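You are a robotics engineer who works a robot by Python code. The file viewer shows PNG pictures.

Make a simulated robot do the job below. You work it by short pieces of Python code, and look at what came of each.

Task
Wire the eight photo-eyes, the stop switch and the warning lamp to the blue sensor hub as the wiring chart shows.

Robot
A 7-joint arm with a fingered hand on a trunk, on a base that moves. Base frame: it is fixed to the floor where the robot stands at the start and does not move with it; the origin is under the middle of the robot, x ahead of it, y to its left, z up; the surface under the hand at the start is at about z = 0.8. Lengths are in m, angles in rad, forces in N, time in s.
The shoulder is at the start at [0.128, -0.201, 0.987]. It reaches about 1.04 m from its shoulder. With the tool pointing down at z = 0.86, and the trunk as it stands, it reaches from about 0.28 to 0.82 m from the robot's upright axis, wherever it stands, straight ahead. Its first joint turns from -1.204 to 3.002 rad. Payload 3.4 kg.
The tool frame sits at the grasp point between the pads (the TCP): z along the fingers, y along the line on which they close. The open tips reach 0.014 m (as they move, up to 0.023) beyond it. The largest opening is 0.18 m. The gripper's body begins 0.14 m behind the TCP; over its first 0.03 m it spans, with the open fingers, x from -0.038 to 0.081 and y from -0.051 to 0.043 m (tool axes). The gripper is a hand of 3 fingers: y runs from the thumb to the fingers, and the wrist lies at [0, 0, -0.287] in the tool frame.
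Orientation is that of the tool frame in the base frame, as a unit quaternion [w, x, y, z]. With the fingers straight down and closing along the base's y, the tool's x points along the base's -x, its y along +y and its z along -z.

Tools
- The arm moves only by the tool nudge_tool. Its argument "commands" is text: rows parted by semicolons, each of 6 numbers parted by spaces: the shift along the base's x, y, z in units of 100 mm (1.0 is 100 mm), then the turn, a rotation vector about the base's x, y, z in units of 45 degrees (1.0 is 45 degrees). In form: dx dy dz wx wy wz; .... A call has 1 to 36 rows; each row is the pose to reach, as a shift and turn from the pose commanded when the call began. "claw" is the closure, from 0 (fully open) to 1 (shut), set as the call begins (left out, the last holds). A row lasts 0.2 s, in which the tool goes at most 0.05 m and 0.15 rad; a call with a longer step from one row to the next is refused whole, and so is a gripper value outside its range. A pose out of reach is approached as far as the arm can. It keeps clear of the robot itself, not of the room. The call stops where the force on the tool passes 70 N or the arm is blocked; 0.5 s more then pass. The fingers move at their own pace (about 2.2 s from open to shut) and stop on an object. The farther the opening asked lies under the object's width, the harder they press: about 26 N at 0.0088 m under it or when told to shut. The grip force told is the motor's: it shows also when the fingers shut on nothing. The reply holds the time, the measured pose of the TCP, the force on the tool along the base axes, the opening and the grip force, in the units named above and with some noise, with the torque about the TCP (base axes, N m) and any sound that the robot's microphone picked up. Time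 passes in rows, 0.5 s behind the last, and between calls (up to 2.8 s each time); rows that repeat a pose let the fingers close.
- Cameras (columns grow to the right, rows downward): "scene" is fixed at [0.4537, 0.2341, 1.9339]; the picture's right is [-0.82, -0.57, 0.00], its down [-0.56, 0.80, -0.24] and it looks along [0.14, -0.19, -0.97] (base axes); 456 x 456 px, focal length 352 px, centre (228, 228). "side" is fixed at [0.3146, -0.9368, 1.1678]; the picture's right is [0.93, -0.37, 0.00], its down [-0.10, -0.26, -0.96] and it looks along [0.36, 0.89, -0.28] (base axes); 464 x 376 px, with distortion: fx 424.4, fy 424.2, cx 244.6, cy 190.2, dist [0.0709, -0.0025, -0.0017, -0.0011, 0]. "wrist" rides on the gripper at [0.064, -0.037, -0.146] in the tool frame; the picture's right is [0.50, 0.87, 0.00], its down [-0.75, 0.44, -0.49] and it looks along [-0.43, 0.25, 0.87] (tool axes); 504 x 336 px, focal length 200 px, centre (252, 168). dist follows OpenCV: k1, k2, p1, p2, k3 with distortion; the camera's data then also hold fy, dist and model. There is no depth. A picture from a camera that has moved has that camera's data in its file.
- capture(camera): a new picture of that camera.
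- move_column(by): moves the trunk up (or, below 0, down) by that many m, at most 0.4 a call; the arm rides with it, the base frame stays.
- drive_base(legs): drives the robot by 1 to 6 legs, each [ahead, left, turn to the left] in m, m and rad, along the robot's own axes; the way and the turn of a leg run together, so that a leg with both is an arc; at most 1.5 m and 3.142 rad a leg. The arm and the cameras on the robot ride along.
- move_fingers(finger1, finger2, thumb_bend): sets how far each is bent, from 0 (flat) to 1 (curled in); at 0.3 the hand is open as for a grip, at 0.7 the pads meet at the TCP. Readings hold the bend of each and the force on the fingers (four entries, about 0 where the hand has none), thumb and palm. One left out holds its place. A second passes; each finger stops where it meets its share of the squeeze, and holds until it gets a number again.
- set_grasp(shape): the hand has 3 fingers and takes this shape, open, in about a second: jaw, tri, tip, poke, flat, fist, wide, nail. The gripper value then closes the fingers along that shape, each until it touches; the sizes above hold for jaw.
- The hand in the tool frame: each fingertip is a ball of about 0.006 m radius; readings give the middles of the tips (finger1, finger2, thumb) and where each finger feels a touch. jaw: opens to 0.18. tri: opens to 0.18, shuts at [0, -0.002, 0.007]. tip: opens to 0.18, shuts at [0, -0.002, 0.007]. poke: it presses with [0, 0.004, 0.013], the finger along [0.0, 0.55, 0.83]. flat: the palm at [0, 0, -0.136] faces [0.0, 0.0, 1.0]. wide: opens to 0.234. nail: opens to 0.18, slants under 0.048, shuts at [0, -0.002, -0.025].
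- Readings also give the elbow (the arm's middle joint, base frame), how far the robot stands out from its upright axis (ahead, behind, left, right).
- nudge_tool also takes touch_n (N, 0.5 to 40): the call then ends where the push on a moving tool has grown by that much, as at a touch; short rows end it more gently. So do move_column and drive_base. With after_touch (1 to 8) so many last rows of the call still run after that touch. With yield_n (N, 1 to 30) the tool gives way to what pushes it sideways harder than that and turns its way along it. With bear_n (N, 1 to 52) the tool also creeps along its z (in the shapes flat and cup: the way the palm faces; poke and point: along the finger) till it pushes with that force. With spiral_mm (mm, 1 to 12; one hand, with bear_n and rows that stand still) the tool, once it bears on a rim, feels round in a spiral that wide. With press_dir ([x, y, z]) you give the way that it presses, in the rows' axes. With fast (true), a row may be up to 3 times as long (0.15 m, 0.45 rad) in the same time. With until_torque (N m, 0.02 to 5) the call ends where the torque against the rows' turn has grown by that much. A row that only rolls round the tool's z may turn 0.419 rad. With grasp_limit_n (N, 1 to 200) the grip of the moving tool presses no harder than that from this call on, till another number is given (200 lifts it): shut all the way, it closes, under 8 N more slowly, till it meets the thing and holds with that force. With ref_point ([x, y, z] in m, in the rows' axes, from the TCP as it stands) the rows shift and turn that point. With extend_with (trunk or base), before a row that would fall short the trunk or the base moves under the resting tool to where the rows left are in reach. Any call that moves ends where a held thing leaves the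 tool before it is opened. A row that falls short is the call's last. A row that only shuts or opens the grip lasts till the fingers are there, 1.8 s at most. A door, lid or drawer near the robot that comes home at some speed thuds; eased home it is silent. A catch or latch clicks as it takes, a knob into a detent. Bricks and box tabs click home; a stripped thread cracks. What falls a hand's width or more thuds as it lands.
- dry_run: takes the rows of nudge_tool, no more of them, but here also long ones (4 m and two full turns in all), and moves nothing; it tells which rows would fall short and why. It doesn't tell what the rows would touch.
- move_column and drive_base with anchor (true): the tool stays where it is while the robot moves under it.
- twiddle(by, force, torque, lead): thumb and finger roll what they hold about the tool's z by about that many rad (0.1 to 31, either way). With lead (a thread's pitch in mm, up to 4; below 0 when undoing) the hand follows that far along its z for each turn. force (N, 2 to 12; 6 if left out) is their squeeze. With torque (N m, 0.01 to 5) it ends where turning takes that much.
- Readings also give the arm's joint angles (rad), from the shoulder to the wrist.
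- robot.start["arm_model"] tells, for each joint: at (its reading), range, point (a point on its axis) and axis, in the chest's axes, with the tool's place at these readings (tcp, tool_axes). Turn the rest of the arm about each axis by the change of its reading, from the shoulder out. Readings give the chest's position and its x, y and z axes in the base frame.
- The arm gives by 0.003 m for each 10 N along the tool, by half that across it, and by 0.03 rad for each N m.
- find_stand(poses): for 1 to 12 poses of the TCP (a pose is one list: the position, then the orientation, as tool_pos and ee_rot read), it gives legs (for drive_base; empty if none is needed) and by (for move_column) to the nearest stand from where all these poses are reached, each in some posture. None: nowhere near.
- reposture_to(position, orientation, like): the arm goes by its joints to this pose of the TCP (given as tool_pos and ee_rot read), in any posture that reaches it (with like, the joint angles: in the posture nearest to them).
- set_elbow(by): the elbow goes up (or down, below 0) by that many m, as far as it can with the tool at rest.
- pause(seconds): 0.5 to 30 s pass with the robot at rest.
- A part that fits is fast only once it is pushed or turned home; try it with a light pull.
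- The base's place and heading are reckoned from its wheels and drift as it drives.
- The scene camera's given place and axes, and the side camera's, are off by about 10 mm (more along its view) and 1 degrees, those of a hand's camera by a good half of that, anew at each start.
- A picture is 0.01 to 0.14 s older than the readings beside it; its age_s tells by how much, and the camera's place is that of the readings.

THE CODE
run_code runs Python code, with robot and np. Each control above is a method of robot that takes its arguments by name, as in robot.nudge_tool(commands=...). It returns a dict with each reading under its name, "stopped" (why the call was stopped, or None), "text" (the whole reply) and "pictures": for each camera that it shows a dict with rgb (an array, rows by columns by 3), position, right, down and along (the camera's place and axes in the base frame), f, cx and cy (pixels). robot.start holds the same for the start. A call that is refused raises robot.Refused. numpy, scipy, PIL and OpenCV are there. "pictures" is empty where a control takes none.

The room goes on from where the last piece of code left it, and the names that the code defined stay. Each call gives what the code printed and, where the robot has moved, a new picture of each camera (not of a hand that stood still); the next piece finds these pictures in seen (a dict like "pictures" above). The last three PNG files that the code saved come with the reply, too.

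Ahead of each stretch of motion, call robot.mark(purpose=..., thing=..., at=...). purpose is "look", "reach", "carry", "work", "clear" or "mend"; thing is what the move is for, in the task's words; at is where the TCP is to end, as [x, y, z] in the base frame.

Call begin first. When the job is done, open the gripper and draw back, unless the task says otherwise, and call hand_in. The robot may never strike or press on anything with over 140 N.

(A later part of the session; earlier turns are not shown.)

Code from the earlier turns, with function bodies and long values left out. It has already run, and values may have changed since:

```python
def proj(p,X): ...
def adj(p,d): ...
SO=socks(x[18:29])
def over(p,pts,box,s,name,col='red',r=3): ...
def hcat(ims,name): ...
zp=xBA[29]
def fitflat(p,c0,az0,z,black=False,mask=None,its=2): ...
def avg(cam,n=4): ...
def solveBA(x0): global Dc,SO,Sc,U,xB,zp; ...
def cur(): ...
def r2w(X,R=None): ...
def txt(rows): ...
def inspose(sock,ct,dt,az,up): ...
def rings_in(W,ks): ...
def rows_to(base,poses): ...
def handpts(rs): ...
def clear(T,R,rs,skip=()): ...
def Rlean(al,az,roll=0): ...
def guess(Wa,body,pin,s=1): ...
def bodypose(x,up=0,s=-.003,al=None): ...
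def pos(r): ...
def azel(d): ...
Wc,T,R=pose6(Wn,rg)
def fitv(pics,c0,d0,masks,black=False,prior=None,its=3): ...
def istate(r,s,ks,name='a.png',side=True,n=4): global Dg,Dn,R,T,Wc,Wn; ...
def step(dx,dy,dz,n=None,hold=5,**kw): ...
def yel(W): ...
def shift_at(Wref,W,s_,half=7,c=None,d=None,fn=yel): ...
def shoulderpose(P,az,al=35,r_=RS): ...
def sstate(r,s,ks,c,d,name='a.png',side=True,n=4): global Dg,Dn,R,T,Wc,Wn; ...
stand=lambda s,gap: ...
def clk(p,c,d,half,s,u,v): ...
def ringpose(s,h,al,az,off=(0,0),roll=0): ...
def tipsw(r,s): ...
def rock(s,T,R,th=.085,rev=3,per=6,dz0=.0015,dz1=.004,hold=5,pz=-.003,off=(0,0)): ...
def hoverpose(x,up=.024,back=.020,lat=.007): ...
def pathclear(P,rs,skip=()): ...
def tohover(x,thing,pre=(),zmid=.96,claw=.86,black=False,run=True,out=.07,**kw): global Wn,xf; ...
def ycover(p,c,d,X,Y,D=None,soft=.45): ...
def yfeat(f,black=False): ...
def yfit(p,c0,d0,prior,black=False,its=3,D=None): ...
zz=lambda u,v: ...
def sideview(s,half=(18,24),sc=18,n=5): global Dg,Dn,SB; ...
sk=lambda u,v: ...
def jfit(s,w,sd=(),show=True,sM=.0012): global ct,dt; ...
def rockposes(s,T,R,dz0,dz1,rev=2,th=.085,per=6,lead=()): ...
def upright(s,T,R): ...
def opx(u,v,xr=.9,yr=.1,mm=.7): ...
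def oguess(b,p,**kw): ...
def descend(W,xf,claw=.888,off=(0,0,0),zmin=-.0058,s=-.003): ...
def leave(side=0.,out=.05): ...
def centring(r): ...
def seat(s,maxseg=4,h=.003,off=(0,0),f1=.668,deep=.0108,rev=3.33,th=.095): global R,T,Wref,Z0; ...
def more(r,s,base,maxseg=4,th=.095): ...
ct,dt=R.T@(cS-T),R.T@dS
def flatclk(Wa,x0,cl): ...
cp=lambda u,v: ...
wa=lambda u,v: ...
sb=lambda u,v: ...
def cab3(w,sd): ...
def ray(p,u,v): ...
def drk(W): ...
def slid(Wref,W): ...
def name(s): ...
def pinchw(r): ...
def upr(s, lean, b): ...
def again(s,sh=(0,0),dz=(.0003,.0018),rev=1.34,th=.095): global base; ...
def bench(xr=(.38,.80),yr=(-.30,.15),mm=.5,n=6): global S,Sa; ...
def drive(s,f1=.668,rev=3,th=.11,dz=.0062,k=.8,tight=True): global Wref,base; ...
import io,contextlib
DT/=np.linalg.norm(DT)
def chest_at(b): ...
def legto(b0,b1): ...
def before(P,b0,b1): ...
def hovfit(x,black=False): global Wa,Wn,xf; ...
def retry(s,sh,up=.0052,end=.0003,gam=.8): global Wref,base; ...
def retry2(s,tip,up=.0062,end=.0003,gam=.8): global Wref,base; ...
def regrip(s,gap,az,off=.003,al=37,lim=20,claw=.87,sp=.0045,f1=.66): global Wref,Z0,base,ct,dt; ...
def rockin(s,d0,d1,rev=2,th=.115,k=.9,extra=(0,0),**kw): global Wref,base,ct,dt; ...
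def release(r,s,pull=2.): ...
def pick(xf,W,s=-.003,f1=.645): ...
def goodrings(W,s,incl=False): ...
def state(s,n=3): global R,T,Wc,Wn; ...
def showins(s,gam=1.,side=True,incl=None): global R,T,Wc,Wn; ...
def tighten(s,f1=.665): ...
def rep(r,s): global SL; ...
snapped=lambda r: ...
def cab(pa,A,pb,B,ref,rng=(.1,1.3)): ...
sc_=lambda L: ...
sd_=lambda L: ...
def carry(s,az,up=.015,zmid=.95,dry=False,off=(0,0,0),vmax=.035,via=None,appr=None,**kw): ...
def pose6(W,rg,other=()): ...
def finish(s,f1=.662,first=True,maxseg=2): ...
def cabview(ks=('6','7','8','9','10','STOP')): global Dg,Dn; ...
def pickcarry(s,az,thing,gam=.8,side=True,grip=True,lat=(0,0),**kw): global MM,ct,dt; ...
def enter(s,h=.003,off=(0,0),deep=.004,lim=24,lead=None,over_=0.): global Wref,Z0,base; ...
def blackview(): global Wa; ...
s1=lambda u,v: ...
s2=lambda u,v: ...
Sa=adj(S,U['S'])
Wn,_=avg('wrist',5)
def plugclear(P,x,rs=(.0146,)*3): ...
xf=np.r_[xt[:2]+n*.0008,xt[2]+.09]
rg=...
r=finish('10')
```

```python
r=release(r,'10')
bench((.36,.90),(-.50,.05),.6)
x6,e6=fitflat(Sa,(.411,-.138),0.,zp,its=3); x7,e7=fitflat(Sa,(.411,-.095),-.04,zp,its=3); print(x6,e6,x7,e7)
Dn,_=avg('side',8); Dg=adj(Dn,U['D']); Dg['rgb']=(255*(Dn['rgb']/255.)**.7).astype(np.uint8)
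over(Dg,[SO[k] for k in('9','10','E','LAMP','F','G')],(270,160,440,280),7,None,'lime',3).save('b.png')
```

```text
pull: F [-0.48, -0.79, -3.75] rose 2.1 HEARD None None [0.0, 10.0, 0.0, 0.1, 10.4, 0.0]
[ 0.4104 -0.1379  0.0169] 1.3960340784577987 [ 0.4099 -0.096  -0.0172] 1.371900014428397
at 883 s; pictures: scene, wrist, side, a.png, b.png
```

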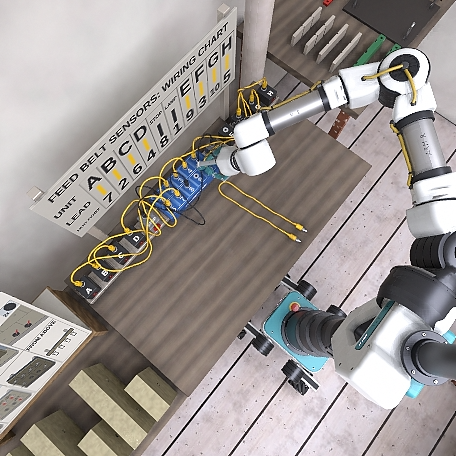

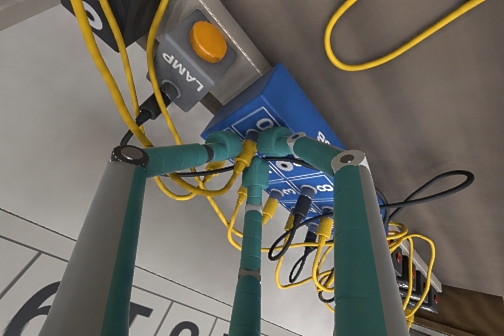

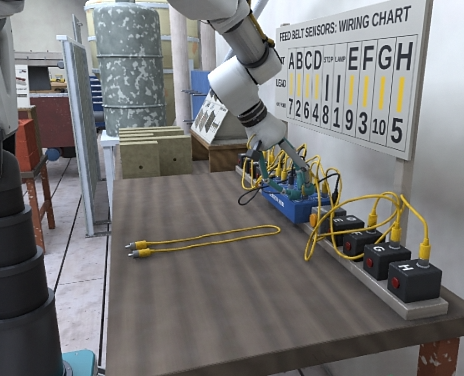

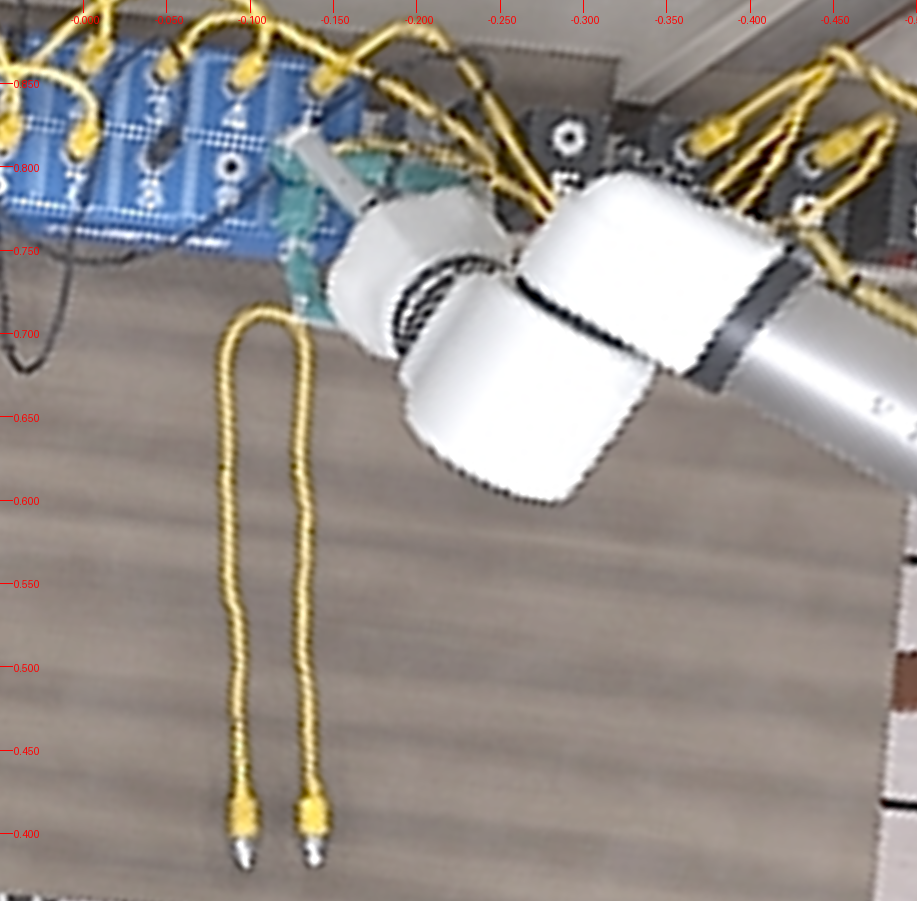

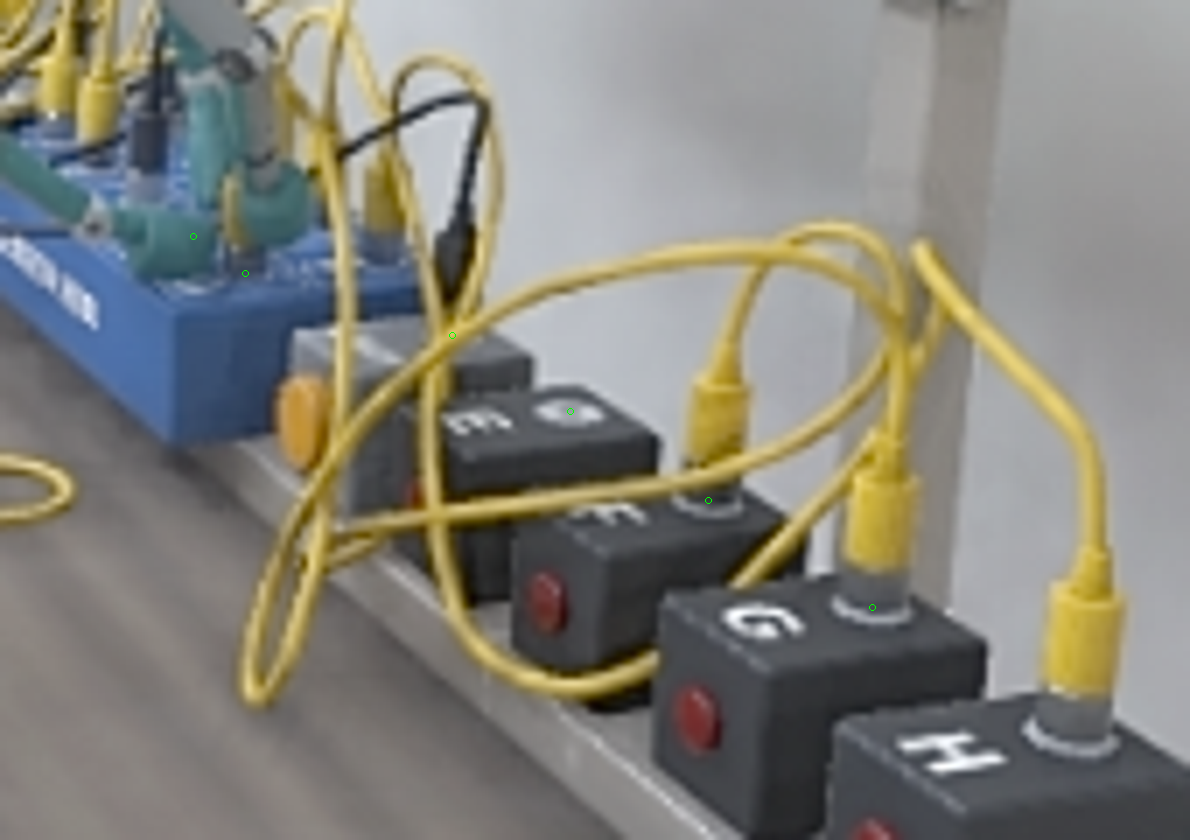

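```python
print('gap to the neighbour plug',plugclear(bodypose(x6),x7))
r=tohover(tuple(x6),'plug of the last yellow lead, for photo-eye E',pre=leave(),out=.08,zmid=.965,vmax=.04,wmax=.135,claw=.865)
print(xf)
if r is not None:
    S,_=avg('scene',6); Sa=adj(S,U['S']); Sa['rgb']=(255*(S['rgb']/255.)**.7).astype(np.uint8)
    Dn,_=avg('side',8); Dg=adj(Dn,U['D']); Dg['rgb']=(255*(Dn['rgb']/255.)**.7).astype(np.uint8)
    ks=('9','10','E','LAMP','F','G')
    hcat([over(Dg,[SO[k] for k in ks],(285,160,415,270),7,None,'lime',3),over(Sa,[SO[k] for k in ks],(185,85,275,175),9,None,'lime',3)],'b.png')
```

```text
gap to the neighbour plug 10.4 mm (hand pt 15, s -10)
20 every row is in reach
clear ('hub', (5, 0))
rows 20 miss mm [ 1.5 -1.   2.6] deg [ 0.1 -0.4  0. ]
t=887.9; stopped=None; force=[0.7, -0.3, 1.2]; joint angles=[1.559, 0.702, -2.18, 1.513, -1.072, 1.623, 1.593]
plug [ 0.4124 -0.1367  0.0052] moved mm [2.  1.2] deg -0.7 e [np.float64(0.96), np.float64(0.96), np.float64(0.96)]
[ 0.4124 -0.1367  0.0052]
at 888 s; pictures: scene, wrist, side, a.png, b.png
```

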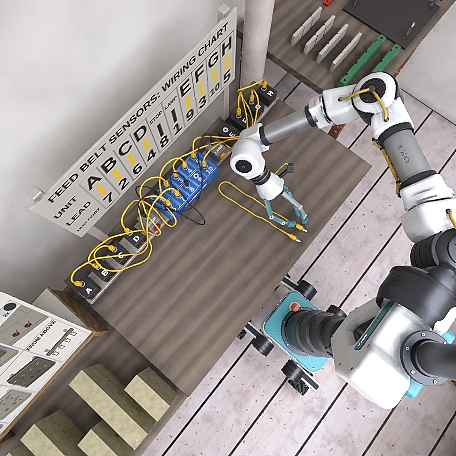

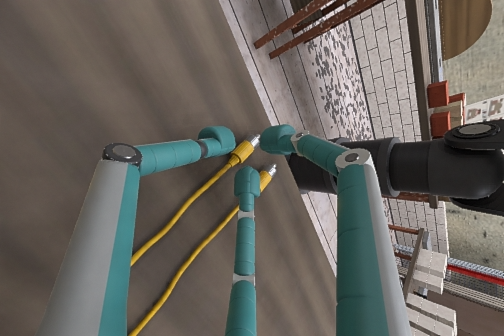

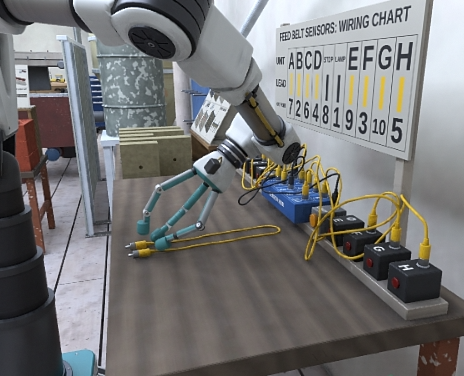

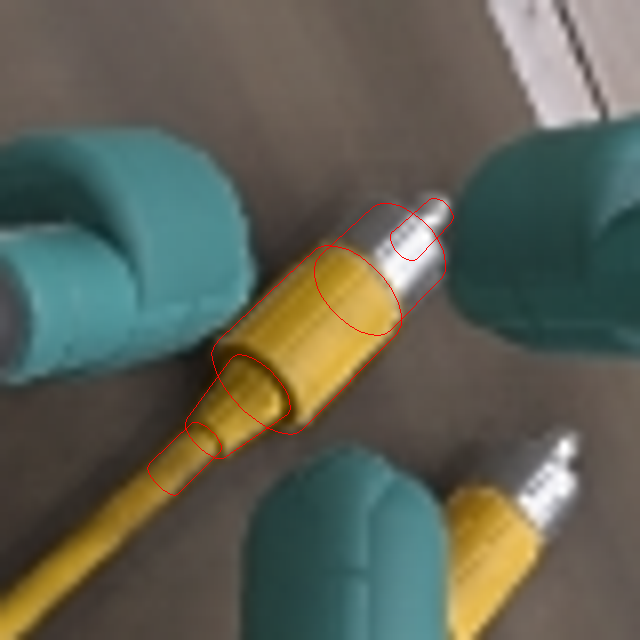

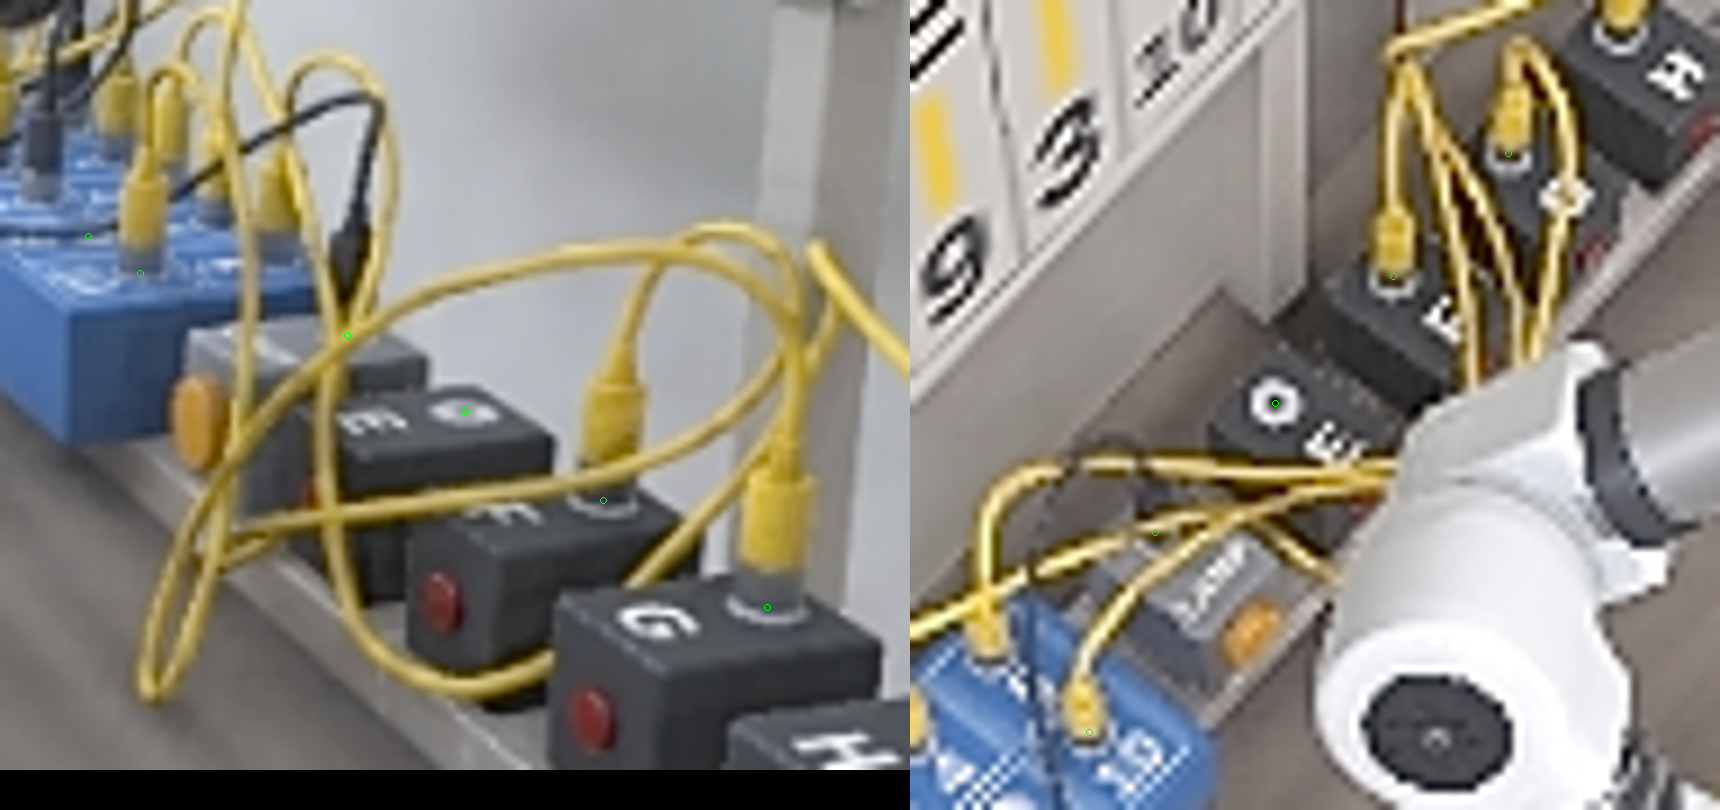

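```python
def sc_(A): return (np.array(A,float)-[910,0])/9+[185,85]-.5
def sd_(B): return np.array(B,float)/7+[285,160]-.5
CG=cab(Sa,sc_([(1555,95),(1572,160),(1558,260),(1540,340)]),Dg,sd_([(795,330),(760,290),(700,255),(600,248),(480,272),(380,315),(280,395),(200,490),(160,600),(150,690)]),'E')
C5=cab(Sa,sc_([(1040,468),(1150,465),(1250,472),(1330,470),(1390,468)]),Dg,sd_([(330,60),(375,90),(393,170),(378,270),(345,340),(325,420),(330,540),(355,630)]),'E')
C10=cab(Sa,sc_([(1120,600),(1200,535),(1280,497),(1380,482)]),Dg,sd_([(175,70),(215,100),(245,190),(248,300),(238,420),(215,540),(180,660)]),'E')
dt=DT.copy()
def cabclear(P,C,rs=(.012,)*3):
    H=handpts(list(rs)); X=P[0]+H[:,:3]@P[1].T; Cc=np.concatenate([np.linspace(a,b,15) for a,b in zip(C[:-1],C[1:])])
    d=np.linalg.norm(X[:,None]-Cc[None],axis=2)-H[:,3:4]-.0025; i,j=np.unravel_index(d.argmin(),d.shape); return (round(d.min()*1e3),int(i))
for az in(0,-.1,-.2,-.3,-.4):
    P=inspose(SO['E'],ct,dt,az,-.005); print(az,clear(*P,[.012]*3),[cabclear(P,C) for C in(CG,C5,C10)])
d=carry('E',-.2,dry=True,off=[.002,0,0],zmid=.955)
```

```text
[ -37. -118.   85.] 0.1 | [ -56. -102.   82.] 0.2 | [-69. -75.  66.] 0.3 | [-77. -54.  48.] 0.3 | 
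[33. 99. 69.] 1.5 | [13. 64. 40.] 0.1 | [-13.  37.  21.] 0.1 | [-33.  16.  11.] 0.2 | [-48.  -3.   0.] 0.1 | 
[-19. 124.  69.] 0.1 | [-29.  90.  74.] 1.2 | [-46.  66.  81.] 0.4 | [-59.  22.  40.] 0.1 | 
0 [('E', (11, 0)), ('plugF', (24, 52)), ('F', (39, 44)), ('LAMP', (41, 0))] [(27, 59), (10, 4), (14, 9)]
-0.1 [('E', (11, 0)), ('plugF', (27, 52)), ('F', (39, 44)), ('LAMP', (40, 0))] [(27, 58), (8, 4), (9, 9)]
-0.2 [('E', (11, 0)), ('plugF', (30, 52)), ('LAMP', (39, 0)), ('F', (39, 44))] [(26, 58), (6, 4), (3, 9)]
-0.3 [('E', (11, 0)), ('plugF', (33, 50)), ('LAMP', (38, 4)), ('F', (38, 44))] [(27, 58), (4, 4), (0, 9)]
-0.4 [('E', (11, 0)), ('LAMP', (35, 5)), ('plugF', (36, 49)), ('plugLAMP', (37, 27))] [(28, 58), (3, 4), (-1, 9)]
clear ('E', (28, 0))
18 every row is in reach
at 888 s; pictures: scene, wrist, side
```

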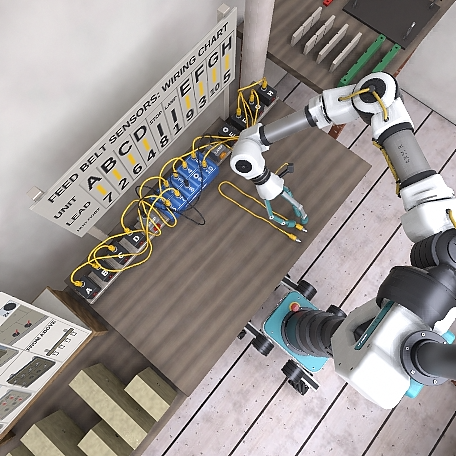

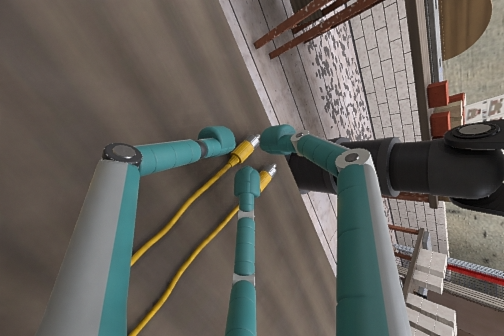

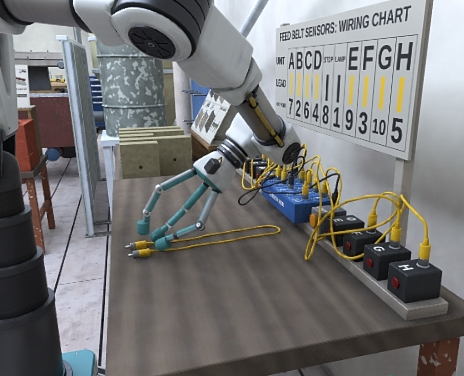

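```python
ap=[(-.09,0,.062),(-.035,-.003,.032)]
for az in(-.05,-.1,-.15):
    d=carry('E',az,dry=True,off=[.002,0,0],zmid=.965,appr=ap)
    Ti,Ri=inspose(SO['E'],ct,dt,az,.015); P=[(Ti+a,Ri) for a in[(-.16,.03,.06)]+ap]+[(Ti,Ri)]
    print([min(cabclear((a[0]+(b[0]-a[0])*u,Ri),C) for a,b in zip(P[:-1],P[1:]) for u in np.linspace(0,1,6)) for C in(CG,C5,C10)])
    b=inspose(SO['E'],ct,dt,az,-.004); Q=rockposes('E',*b,0,.006,rev=1,th=.115)
    d=robot.dry_run(commands=txt(rows_to(r2w(*cur()),P+[b]+Q))); print(az,d['text'][:300])
```

```text
clear ('E', (28, 0))
21 every row is in reach
[(38, 58), (24, 2), (12, 8)]
-0.05 every row is in reach
fingertips at the last pose, as now bent (base frame): [[0.781, -0.266, 0.876], [0.8, -0.256, 0.899], [0.798, -0.286, 0.893]]
clear ('E', (28, 0))
21 every row is in reach
[(38, 58), (24, 2), (10, 9)]
-0.1 every row is in reach
fingertips at the last pose, as now bent (base frame): [[0.781, -0.265, 0.876], [0.801, -0.256, 0.899], [0.798, -0.287, 0.893]]
clear ('E', (28, 0))
21 every row is in reach
[(38, 58), (23, 2), (7, 9)]
-0.15 every row is in reach
fingertips at the last pose, as now bent (base frame): [[0.782, -0.264, 0.876], [0.802, -0.256, 0.899], [0.797, -0.287, 0.893]]
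at 888 s; pictures: scene, wrist, side
```

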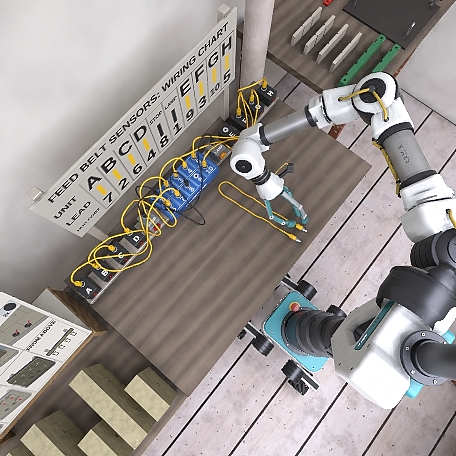

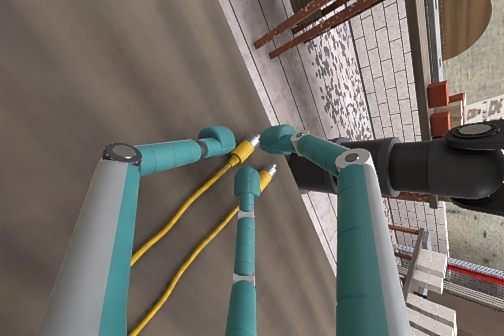

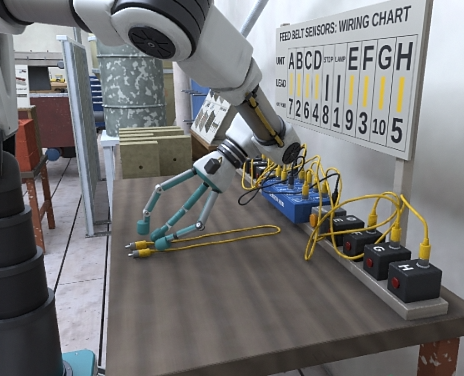

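```python
r=pickcarry('E',-.1,'plug of the last yellow lead to photo-eye E',gam=.7,zmid=.965,appr=ap)
```

```text
end - plan mm [-1.1 -1.3  0.5] rows 11  [-0.5, 0.0, 1.4] [0.0, 0.0, 0.0, 0.1, 1.3, 0.1]
tips apart 23.1 touches apart 15.3 psi [33. -8.]
[0.0, 8.1, 0.0, 0.1, 8.2, 0.0] [[-0.0031, 0.0081, 0.0032], [-0.001, -0.0147, 0.0063]] [0.5, -0.4, 0.7]
clear ('bench', (25, 44))
21 every row is in reach
rows 21 miss mm [-0.6  0.2  0.5] deg [-0.1  0.1 -0.1]
t=897.2; stopped=None; force=[0.2, -1.0, -0.1]; finger forces=[0.1, 7.9, 0.0, 0.1, 8.0, 0.0]; fingertips=[[0.0167, 0.0101, 0.0088], [-0.0031, 0.0081, 0.0032], [0.0001, -0.0127, 0.0064]]
tips apart 21.3 touches apart 14.5 psi [ 46. -14.]
pose6 mm [-1.4  1.4  0.6] deg [ 0.09 -0.   -0.04] rms 0.06
rings ['E']
at 898 s; pictures: scene, wrist, side, a.png
```

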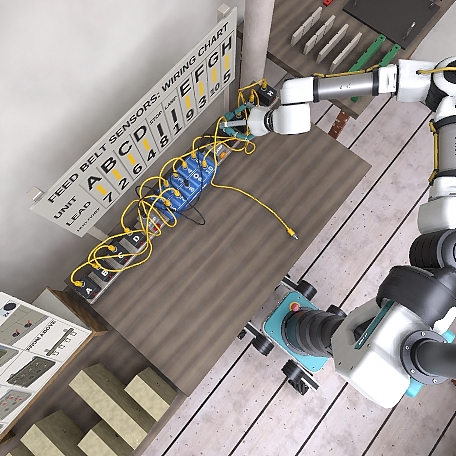

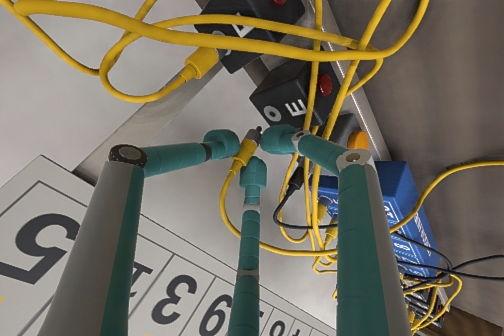

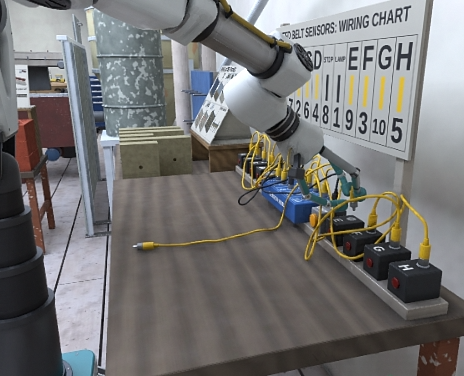

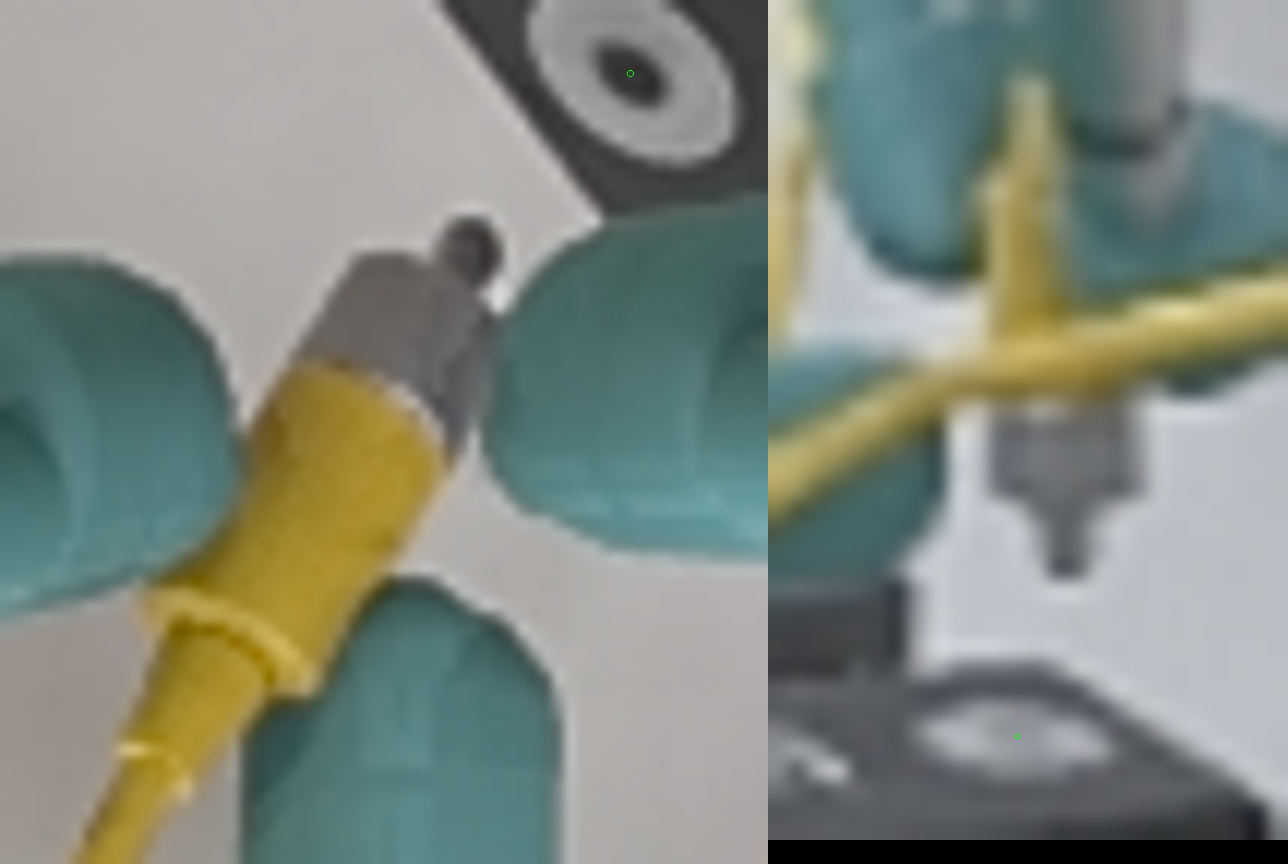

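```python
jfit('E',[(152,772),(227,646),(468,248),(374,411)],[(.010,(1066,405)),(.0215,(1067,497)),(.0272,(1067,554))]); centring(r)
```

```text
res [ 1.2 -2.  -0.7  1.6  0.8 -0.6 -0.9  0.3  0.2 -2.4 -0.   0.1 -0.1  0.   0.1  0.3 -0. ] sd tilt 1.4
ct [ 0.     -0.0032  0.0083] dt [0.7215 0.1144 0.6829] alpha 47 pinch at s -3.1 tip [ 3.7 -1.  16.2] top leans [-0.6  4.4]
axis beyond the tips line mm 1.5 finger1 gap mm 3.6
at 898 s; pictures: a.png
```

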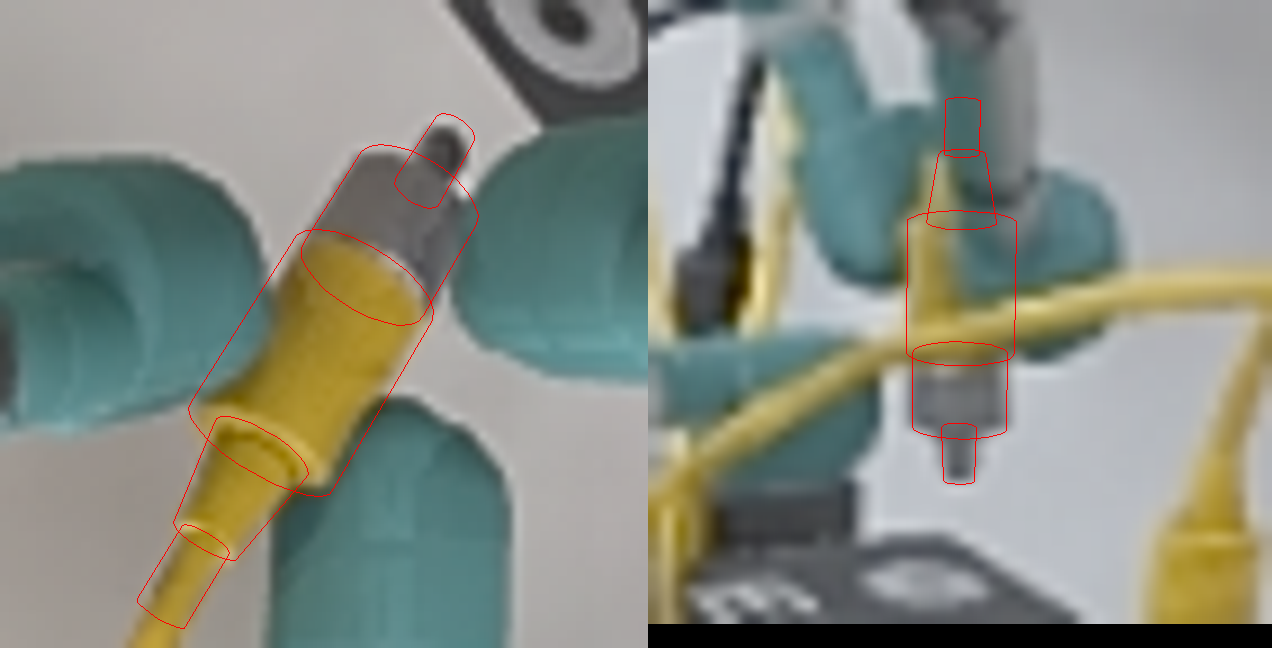

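```python
r=enter('E',off=(-.0008,0))
if r is not None:
    showins('E',.7); tipsw(r,'E')
```

```text
t 900.0  z -2.0 F [-0.41, -0.38, 2.2] ff [0.0, 8.1, 8.2] slid [-0.5 -0.1] HEARD None
tips apart 21.3 touches apart 14.7 psi [ 43. -15.]
pose6 mm [-1.6  1.   0.3] deg [ 0.09  0.   -0.04] 
rings []
 tips [array([-15.9,   8.7,  13.5]), array([-6.8, 11.2, 31.8]), array([-1.2, -9.2, 29.7])]
 touch [None, array([-4.3,  8.1, 30.9]), array([-1.8, -6.4, 31.2])]
at 900 s; pictures: scene, wrist, side, a.png
```

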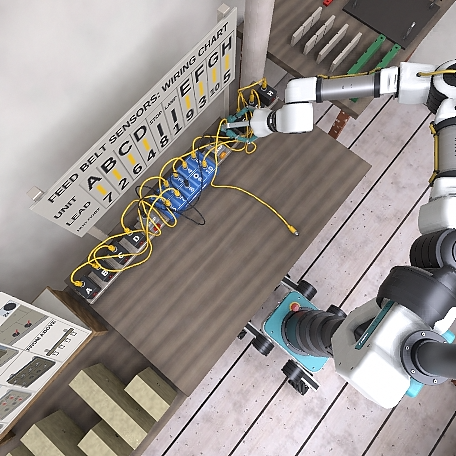

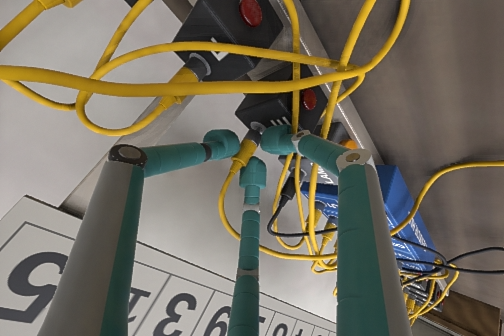

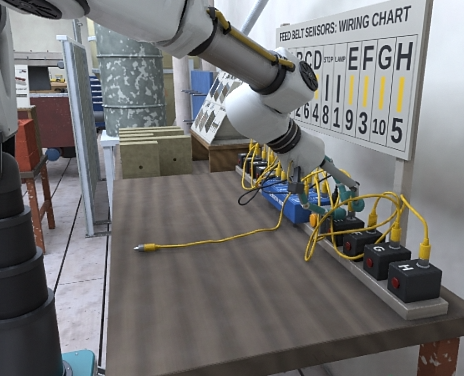

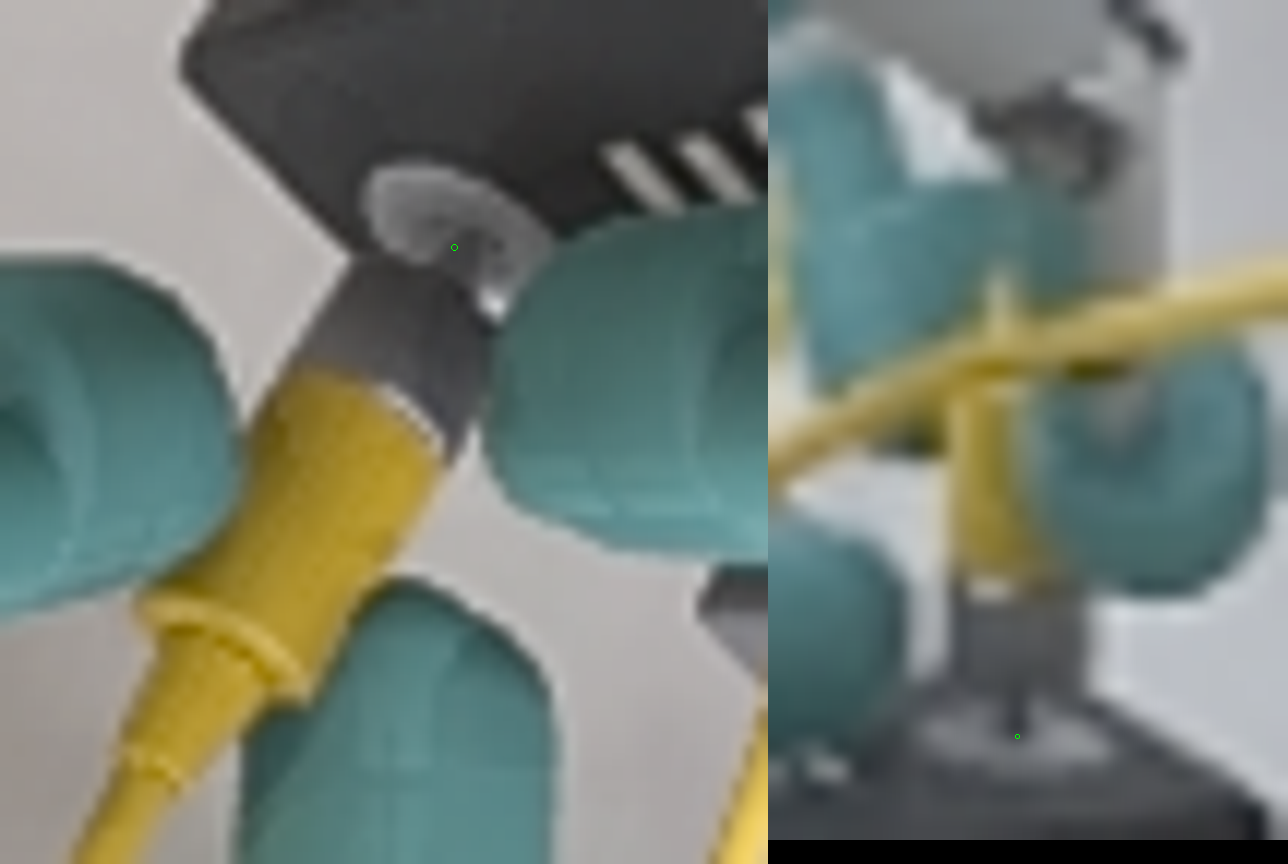

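```python
r=finish('E')
print('snapped',snapped(r) if r else None)
```

```text
t 902.2  z -5.2 F [-0.11, -1.31, 4.18] ff [0.0, 8.1, 8.2] slid [-0.9 -0.3] HEARD None
tips apart 21.4 touches apart 15.0 psi [31. -3.]
pose6 mm [-1.6  1.   0.3] deg [ 0.09  0.   -0.04] 
pinch [-0.4  0.  28.2] f1 tip [-14.6   8.5  10.7] rings []
gain 2.4
tips apart 22.1 touches apart 15.1 psi [ 59. -16.]
force=[-0.3, 0.4, 5.0]; finger forces=[0.5, 10.6, 0.0, 0.0, 11.5, 0.1]; fingertips=[[0.0146, 0.008, 0.007], [0.0008, 0.0108, 0.0024], [0.0003, -0.011, 0.0059]]
pose6 mm [-1.6  1.   0.3] deg [ 0.09  0.   -0.04] 
pinch [-3.1  2.7 26.7] f1 tip [-14.6   7.9  14.5] rings []
t 907.6  z -9.2 F [-0.65, 0.77, 5.7] ff [1.0, 11.8, 11.1] slid [-0.5  0.4] HEARD snap
tips apart 22.0 touches apart 14.8 psi [ 49. -25.]
pose6 mm [-1.6  1.   0.3] deg [ 0.09  0.   -0.04] 
pinch [-1.1  0.1 24.5] f1 tip [-12.2   5.7  13.7] rings []
snapped True
at 908 s; pictures: scene, wrist, side
```

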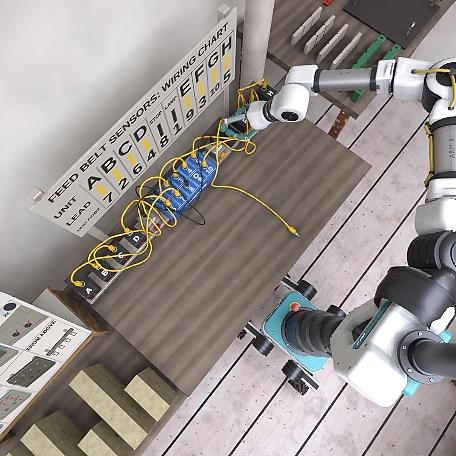

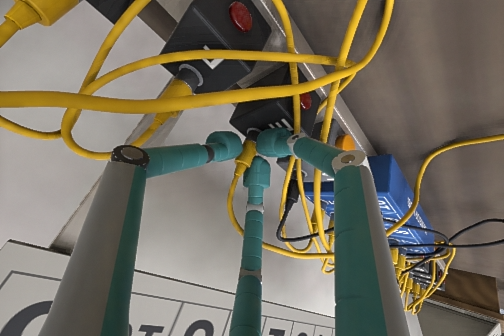

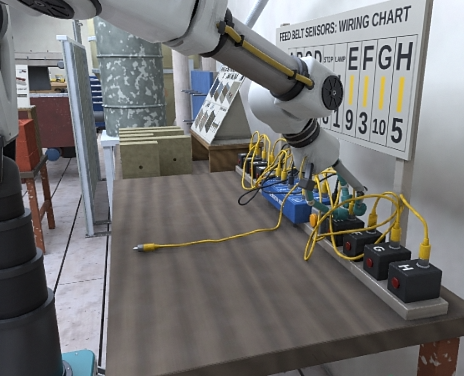

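```python
r=release(r,'E')
bench((.36,.90),(-.45,.10),.6)
Dn,_=avg('side',8); Dg=adj(Dn,U['D']); Dg['rgb']=(255*(Dn['rgb']/255.)**.7).astype(np.uint8)
Sg=dict(Sa); Sg['rgb']=(255*(S['rgb']/255.)**.7).astype(np.uint8)
ks=('8','9','10','E','LAMP')
hcat([over(Dg,[SO[k] for k in ks],(255,145,365,240),9,None,'lime',3),over(Sg,[SO[k] for k in ks],(160,105,255,200),9,None,'lime',3)],'b.png')
```

```text
pull: F [-0.46, 1.46, -3.89] rose 2.3 HEARD None None [0.7, 11.3, 0.1, 0.1, 10.3, 0.1]
at 909 s; pictures: scene, wrist, side, a.png, b.png
```

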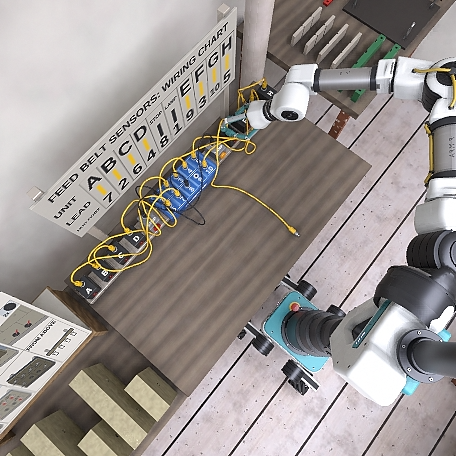

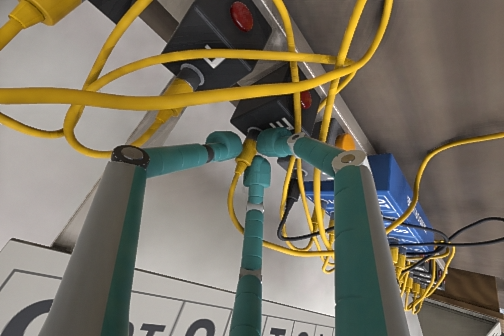

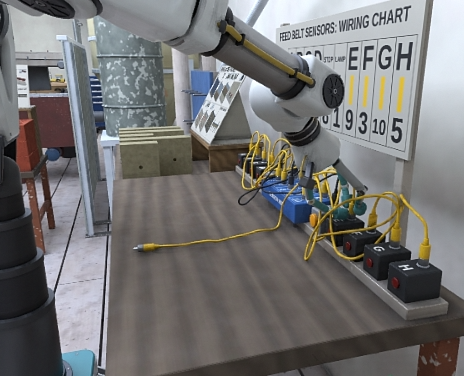

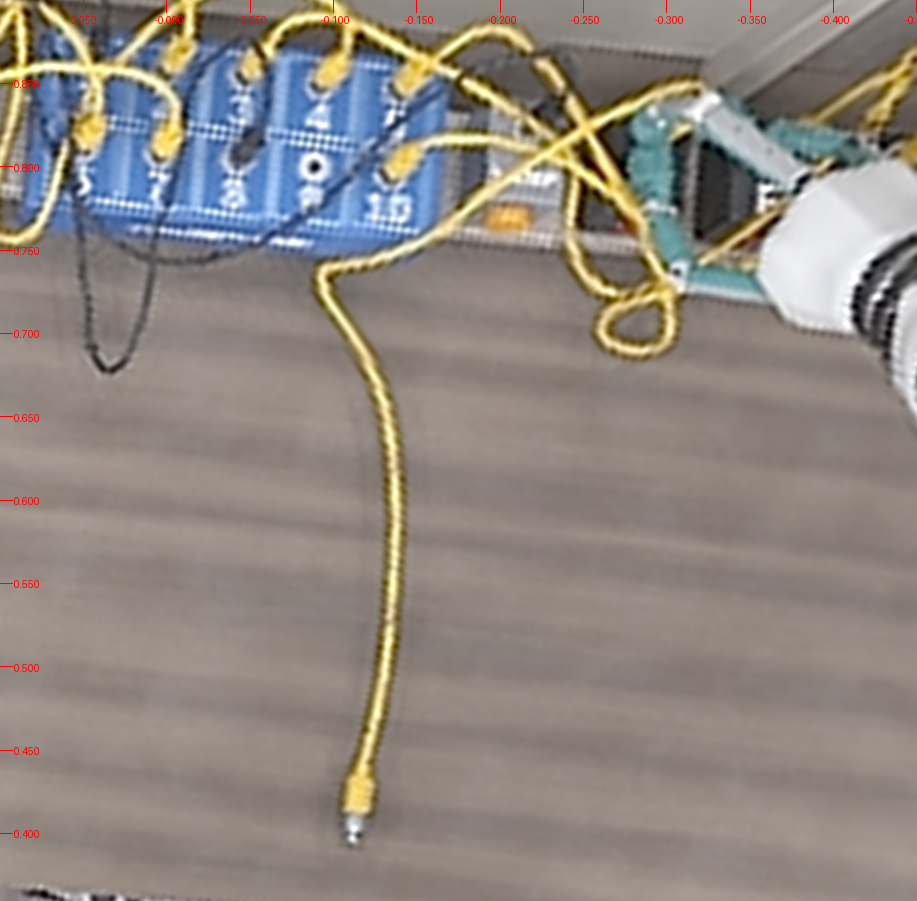

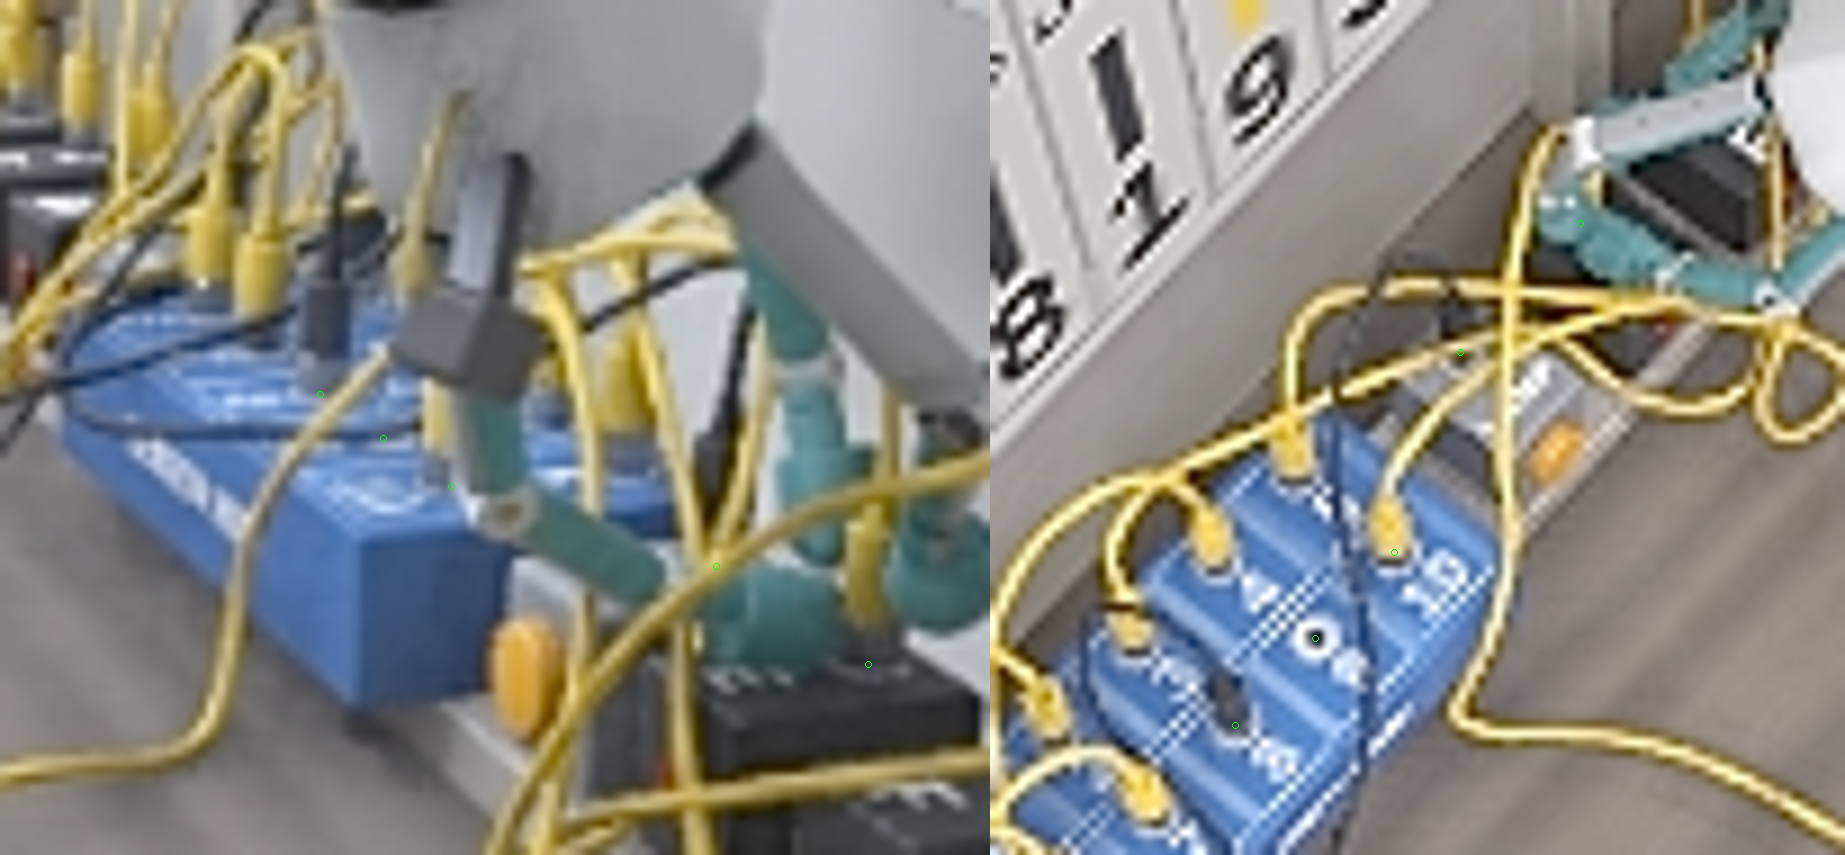

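```python
x7,e7=fitflat(Sa,(.423,-.115),-.12,zp,its=3); print(x7,e7)
r=tohover(tuple(x7),'other plug of the lead from photo-eye E',pre=leave(),out=.08,zmid=.975,vmax=.04,wmax=.135,claw=.865)
print(xf)
if r is not None:
    S,_=avg('scene',6); Sa=adj(S,U['S']); Sg=dict(Sa); Sg['rgb']=(255*(S['rgb']/255.)**.7).astype(np.uint8)
    Dn,_=avg('side',8); Dg=adj(Dn,U['D']); Dg['rgb']=(255*(Dn['rgb']/255.)**.7).astype(np.uint8)
    hcat([over(Dg,[SO[k] for k in ks],(255,145,365,240),9,None,'lime',3),over(Sg,[SO[k] for k in ks],(160,105,255,200),9,None,'lime',3)],'b.png')
```

```text
[ 0.4231 -0.1143 -0.1264] 1.314090450310612
21 every row is in reach
clear ('plugF', (12, 52))
rows 21 miss mm [-1.9  1.5  3.6] deg [ 0.1 -0.   0. ]
t=913.2; stopped=None; force=[-0.1, -0.5, 0.3]; joint angles=[1.595, 0.71, -2.201, 1.518, -0.97, 1.578, 1.679]
plug [ 0.4235 -0.1136 -0.1688] moved mm [0.4 0.7] deg -2.4 e [np.float64(0.96), np.float64(0.96), np.float64(0.96)]
[ 0.4235 -0.1136 -0.1688]
at 913 s; pictures: scene, wrist, side, a.png, b.png
```

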